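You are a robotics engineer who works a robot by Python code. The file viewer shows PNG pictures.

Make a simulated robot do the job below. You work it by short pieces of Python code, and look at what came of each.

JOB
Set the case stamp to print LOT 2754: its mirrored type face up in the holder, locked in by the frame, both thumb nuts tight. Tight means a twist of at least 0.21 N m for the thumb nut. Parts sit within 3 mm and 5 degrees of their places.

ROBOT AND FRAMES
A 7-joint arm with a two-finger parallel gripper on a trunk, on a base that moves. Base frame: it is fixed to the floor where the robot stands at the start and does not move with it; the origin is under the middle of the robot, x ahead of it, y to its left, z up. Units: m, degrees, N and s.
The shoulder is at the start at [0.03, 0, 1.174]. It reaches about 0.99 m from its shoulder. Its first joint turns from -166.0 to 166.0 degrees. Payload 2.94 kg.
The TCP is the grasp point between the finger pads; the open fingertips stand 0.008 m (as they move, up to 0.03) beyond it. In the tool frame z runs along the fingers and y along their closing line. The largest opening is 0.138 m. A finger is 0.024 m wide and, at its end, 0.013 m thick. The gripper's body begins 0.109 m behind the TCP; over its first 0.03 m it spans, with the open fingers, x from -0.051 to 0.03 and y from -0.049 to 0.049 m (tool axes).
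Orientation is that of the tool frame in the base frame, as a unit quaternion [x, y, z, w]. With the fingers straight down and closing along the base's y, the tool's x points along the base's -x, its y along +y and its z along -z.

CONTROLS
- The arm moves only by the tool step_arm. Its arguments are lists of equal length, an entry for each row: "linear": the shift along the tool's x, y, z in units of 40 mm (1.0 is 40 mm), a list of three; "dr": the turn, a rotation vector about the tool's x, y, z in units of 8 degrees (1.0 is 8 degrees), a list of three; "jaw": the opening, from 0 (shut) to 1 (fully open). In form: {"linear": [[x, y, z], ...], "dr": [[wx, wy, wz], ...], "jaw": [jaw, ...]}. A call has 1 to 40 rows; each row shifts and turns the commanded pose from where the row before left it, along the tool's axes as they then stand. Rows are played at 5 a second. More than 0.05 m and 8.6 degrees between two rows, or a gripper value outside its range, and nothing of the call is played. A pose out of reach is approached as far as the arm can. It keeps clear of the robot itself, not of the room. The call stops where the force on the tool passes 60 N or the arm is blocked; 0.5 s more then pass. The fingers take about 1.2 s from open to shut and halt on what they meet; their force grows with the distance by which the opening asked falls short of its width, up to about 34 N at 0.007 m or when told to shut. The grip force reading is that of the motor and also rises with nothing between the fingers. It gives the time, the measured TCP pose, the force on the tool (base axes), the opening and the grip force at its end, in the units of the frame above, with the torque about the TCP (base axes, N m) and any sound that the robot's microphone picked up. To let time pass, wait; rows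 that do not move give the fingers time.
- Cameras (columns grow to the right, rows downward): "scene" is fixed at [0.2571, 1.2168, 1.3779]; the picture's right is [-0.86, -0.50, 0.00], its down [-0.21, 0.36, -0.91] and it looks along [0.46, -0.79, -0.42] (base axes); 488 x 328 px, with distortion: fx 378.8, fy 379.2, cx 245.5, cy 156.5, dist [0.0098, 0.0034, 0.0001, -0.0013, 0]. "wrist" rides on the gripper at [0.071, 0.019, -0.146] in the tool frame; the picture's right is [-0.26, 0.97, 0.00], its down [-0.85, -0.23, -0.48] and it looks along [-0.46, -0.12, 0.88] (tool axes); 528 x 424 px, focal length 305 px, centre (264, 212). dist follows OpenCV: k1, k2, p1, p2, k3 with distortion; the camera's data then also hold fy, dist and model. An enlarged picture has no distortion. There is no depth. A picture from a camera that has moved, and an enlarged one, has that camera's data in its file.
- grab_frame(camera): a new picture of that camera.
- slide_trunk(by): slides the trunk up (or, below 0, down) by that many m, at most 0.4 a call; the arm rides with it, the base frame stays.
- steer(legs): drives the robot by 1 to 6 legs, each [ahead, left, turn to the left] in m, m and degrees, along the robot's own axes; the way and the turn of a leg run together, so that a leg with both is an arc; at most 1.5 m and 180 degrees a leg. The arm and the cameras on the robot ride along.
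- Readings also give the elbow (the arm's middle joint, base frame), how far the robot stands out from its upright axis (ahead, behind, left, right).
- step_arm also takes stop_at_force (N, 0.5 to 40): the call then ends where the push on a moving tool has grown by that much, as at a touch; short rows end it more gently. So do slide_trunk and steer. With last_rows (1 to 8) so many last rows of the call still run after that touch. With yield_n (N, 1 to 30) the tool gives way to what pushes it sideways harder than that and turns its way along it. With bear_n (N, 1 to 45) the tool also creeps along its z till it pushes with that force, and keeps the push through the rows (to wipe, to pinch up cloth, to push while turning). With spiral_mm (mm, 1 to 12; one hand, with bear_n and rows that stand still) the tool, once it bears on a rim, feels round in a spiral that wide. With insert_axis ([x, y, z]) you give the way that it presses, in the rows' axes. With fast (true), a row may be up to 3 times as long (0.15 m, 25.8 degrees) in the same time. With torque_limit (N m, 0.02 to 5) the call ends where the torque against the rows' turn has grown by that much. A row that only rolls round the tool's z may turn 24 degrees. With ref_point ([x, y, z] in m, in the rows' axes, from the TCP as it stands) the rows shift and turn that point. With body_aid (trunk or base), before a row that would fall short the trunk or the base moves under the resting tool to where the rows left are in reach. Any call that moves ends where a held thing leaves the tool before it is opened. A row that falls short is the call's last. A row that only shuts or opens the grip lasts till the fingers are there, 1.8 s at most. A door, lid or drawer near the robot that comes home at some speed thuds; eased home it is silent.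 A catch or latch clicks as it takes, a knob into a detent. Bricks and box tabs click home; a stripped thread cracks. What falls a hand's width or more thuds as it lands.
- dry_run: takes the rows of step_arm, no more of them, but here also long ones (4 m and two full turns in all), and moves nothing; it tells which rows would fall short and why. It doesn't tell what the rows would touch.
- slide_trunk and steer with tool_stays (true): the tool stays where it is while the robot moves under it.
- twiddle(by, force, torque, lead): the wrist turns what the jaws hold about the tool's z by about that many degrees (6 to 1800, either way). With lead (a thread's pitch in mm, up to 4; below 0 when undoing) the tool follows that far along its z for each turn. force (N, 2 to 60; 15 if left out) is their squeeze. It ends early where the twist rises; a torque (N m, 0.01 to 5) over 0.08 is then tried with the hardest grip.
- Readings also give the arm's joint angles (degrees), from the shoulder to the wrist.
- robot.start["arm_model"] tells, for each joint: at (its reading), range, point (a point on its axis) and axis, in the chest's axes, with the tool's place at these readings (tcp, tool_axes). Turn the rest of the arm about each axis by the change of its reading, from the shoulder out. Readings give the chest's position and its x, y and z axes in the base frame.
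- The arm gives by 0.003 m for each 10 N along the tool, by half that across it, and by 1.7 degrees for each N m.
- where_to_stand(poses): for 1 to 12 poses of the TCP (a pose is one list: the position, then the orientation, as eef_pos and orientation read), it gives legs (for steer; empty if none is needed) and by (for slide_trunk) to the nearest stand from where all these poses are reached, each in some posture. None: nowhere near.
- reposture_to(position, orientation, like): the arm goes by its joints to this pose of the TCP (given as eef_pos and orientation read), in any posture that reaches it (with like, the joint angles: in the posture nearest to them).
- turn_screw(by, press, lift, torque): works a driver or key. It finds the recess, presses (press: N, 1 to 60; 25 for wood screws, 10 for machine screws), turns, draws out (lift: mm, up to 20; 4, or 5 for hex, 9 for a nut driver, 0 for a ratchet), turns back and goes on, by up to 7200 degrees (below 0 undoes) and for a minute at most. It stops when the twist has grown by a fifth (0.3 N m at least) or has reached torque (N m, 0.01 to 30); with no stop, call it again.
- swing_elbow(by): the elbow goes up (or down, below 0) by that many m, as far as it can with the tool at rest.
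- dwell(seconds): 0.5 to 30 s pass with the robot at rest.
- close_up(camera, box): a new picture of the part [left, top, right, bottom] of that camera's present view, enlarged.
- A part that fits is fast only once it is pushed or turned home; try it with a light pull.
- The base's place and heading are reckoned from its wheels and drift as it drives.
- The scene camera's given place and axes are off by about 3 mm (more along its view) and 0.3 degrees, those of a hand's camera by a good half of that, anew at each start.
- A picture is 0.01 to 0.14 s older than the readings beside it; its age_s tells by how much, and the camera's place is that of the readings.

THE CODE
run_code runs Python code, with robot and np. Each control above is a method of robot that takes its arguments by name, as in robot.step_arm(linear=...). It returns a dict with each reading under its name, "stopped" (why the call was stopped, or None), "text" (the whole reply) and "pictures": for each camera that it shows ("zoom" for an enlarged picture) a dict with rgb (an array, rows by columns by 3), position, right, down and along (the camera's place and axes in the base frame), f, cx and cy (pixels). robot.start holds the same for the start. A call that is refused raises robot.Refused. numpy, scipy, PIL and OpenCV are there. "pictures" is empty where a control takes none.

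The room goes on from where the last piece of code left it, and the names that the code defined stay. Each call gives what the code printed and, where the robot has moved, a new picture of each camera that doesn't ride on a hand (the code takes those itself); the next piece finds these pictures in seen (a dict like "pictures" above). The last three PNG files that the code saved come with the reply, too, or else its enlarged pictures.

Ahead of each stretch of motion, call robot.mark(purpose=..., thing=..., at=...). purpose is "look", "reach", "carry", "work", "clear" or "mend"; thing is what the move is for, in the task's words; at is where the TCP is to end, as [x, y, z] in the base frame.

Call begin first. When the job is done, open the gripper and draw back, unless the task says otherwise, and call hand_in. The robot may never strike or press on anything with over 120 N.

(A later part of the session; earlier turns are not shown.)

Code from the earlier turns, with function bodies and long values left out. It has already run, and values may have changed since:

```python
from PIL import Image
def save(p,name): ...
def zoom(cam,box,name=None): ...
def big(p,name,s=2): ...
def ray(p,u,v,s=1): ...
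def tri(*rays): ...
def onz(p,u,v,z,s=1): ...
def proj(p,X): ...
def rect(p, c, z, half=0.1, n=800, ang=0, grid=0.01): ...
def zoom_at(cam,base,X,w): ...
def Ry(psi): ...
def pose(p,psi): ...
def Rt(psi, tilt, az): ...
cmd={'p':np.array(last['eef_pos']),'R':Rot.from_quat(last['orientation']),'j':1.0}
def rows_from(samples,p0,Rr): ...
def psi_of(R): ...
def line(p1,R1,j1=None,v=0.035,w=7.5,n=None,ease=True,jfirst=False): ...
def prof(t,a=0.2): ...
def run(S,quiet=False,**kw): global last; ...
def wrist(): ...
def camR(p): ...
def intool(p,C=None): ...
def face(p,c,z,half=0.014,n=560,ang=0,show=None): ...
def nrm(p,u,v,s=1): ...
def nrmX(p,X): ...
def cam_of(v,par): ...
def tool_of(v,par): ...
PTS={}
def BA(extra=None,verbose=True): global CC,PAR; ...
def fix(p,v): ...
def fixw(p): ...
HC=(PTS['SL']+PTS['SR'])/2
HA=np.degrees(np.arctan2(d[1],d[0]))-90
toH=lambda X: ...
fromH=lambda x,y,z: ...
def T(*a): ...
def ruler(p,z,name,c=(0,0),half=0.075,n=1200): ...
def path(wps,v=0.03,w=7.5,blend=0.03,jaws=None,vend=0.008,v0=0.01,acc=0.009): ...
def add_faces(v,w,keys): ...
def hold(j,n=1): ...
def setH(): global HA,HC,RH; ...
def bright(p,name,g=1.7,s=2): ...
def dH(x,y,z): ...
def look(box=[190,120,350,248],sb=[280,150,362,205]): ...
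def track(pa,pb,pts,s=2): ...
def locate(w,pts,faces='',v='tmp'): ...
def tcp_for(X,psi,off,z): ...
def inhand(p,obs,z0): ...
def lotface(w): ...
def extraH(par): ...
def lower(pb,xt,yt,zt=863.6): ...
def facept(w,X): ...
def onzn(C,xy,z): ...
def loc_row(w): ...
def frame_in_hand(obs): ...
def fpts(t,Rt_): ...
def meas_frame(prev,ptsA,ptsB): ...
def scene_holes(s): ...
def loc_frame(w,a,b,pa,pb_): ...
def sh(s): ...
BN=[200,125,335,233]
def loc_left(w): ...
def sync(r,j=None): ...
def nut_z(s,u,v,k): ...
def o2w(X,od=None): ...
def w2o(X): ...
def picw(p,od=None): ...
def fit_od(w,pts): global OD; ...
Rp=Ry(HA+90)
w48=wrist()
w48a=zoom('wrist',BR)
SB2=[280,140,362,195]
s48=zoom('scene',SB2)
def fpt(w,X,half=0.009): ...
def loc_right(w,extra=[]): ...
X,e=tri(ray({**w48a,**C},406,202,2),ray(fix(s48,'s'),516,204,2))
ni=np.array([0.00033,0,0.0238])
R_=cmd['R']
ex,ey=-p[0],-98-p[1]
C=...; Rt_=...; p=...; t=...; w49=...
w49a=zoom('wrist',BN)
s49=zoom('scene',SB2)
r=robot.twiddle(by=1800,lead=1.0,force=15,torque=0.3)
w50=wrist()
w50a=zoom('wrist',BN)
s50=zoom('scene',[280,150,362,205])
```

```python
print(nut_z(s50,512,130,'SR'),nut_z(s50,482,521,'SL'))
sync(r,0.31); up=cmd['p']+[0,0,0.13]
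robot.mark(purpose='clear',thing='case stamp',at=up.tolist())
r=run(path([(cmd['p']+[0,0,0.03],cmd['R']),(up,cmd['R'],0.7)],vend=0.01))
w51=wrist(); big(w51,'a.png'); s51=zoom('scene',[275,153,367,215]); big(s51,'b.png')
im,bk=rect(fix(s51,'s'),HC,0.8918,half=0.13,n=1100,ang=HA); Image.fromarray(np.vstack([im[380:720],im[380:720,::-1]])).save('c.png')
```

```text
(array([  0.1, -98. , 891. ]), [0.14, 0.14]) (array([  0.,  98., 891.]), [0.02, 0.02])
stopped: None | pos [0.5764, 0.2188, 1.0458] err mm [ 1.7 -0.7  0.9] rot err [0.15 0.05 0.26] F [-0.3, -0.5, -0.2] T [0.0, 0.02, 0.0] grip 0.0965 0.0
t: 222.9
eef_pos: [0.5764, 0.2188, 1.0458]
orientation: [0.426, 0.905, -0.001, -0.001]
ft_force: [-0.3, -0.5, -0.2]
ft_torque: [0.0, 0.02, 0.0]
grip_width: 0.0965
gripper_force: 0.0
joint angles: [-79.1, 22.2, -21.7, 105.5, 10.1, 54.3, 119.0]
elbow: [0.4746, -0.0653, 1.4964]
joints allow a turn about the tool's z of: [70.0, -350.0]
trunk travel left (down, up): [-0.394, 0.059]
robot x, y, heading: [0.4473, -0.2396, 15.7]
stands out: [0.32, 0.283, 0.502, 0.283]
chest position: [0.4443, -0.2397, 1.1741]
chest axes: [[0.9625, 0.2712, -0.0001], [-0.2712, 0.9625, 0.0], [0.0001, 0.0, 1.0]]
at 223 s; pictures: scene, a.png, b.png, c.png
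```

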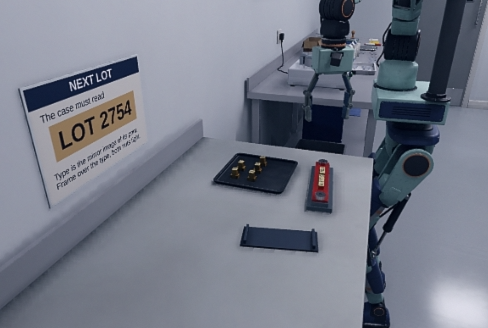

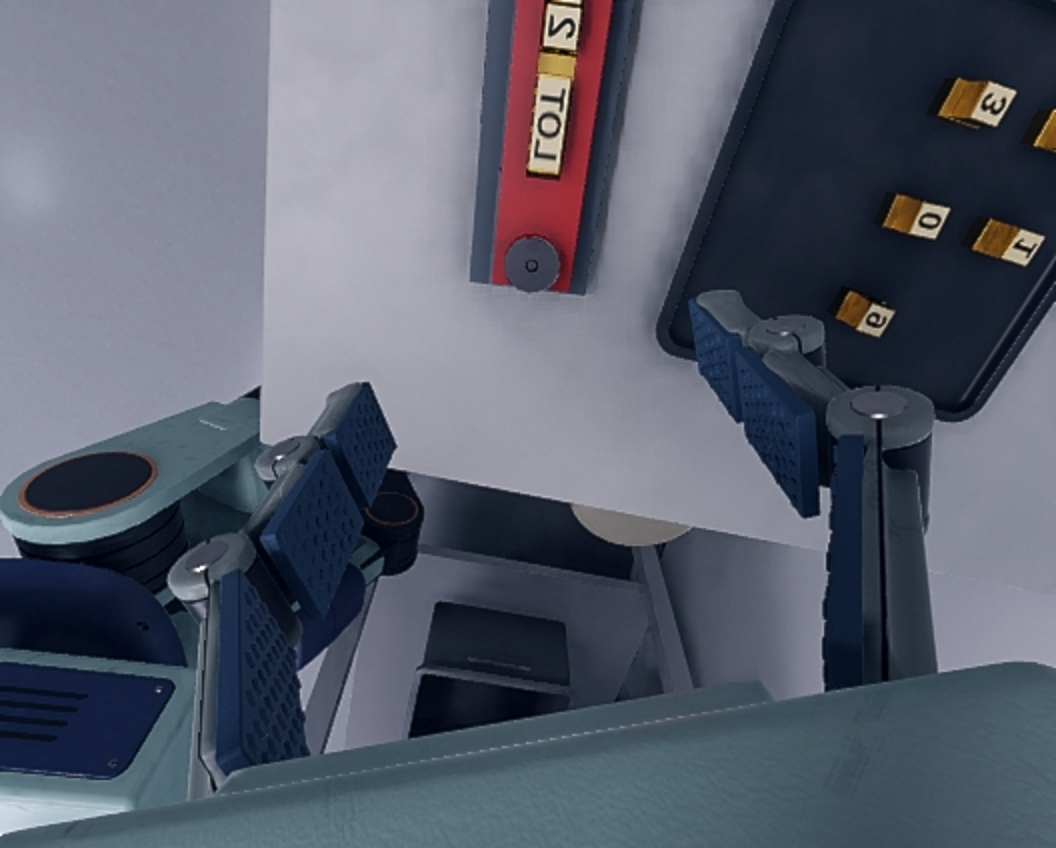

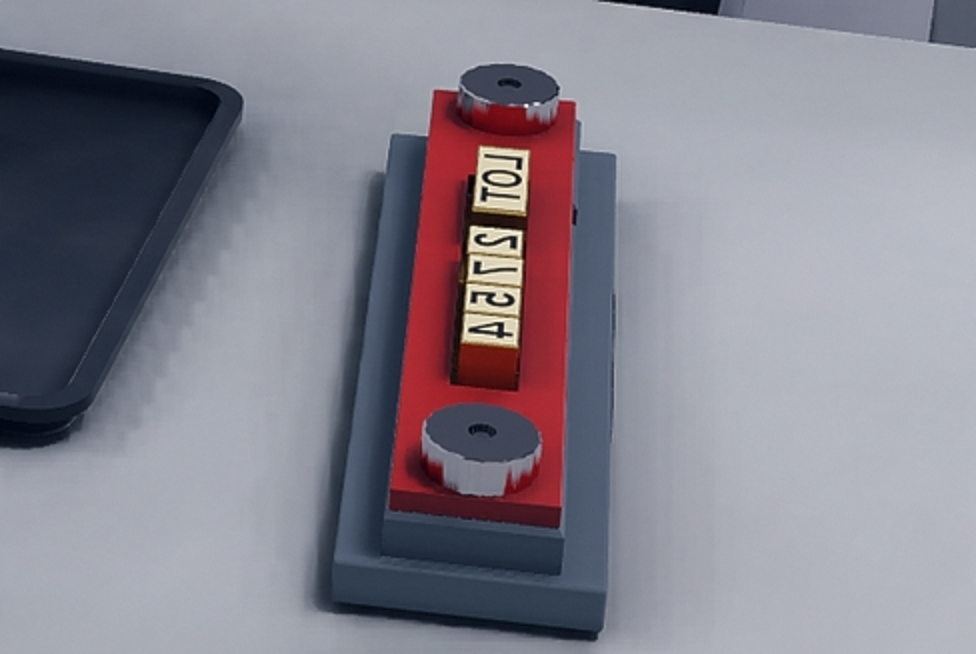

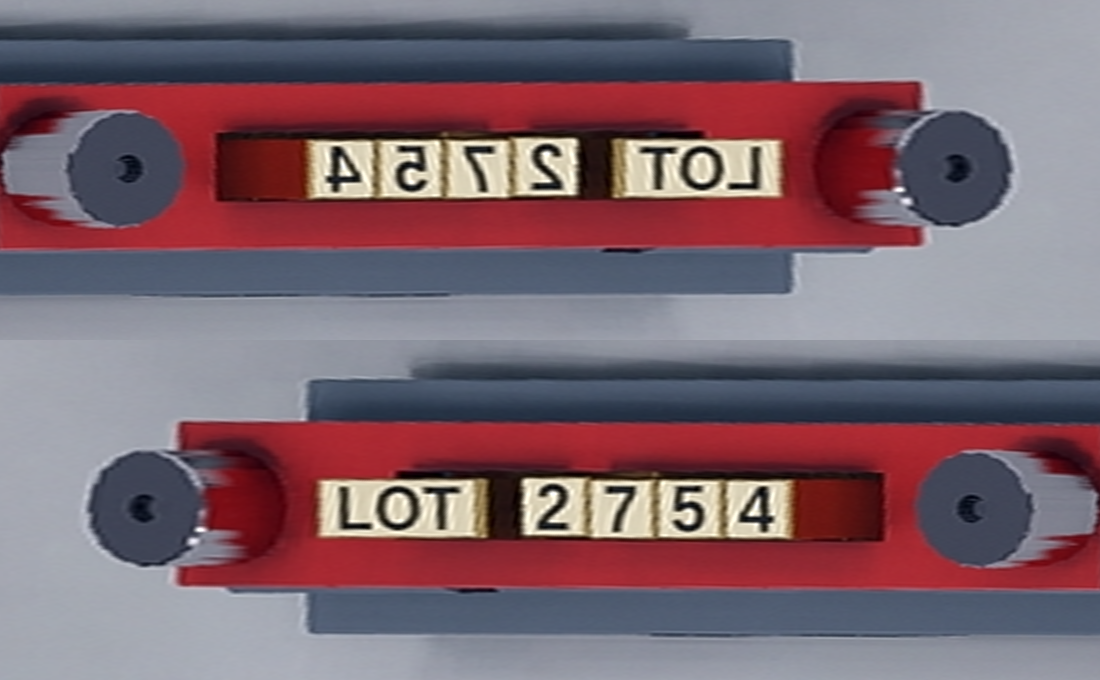

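Request:
hand_in()

```text
Handed in.
```

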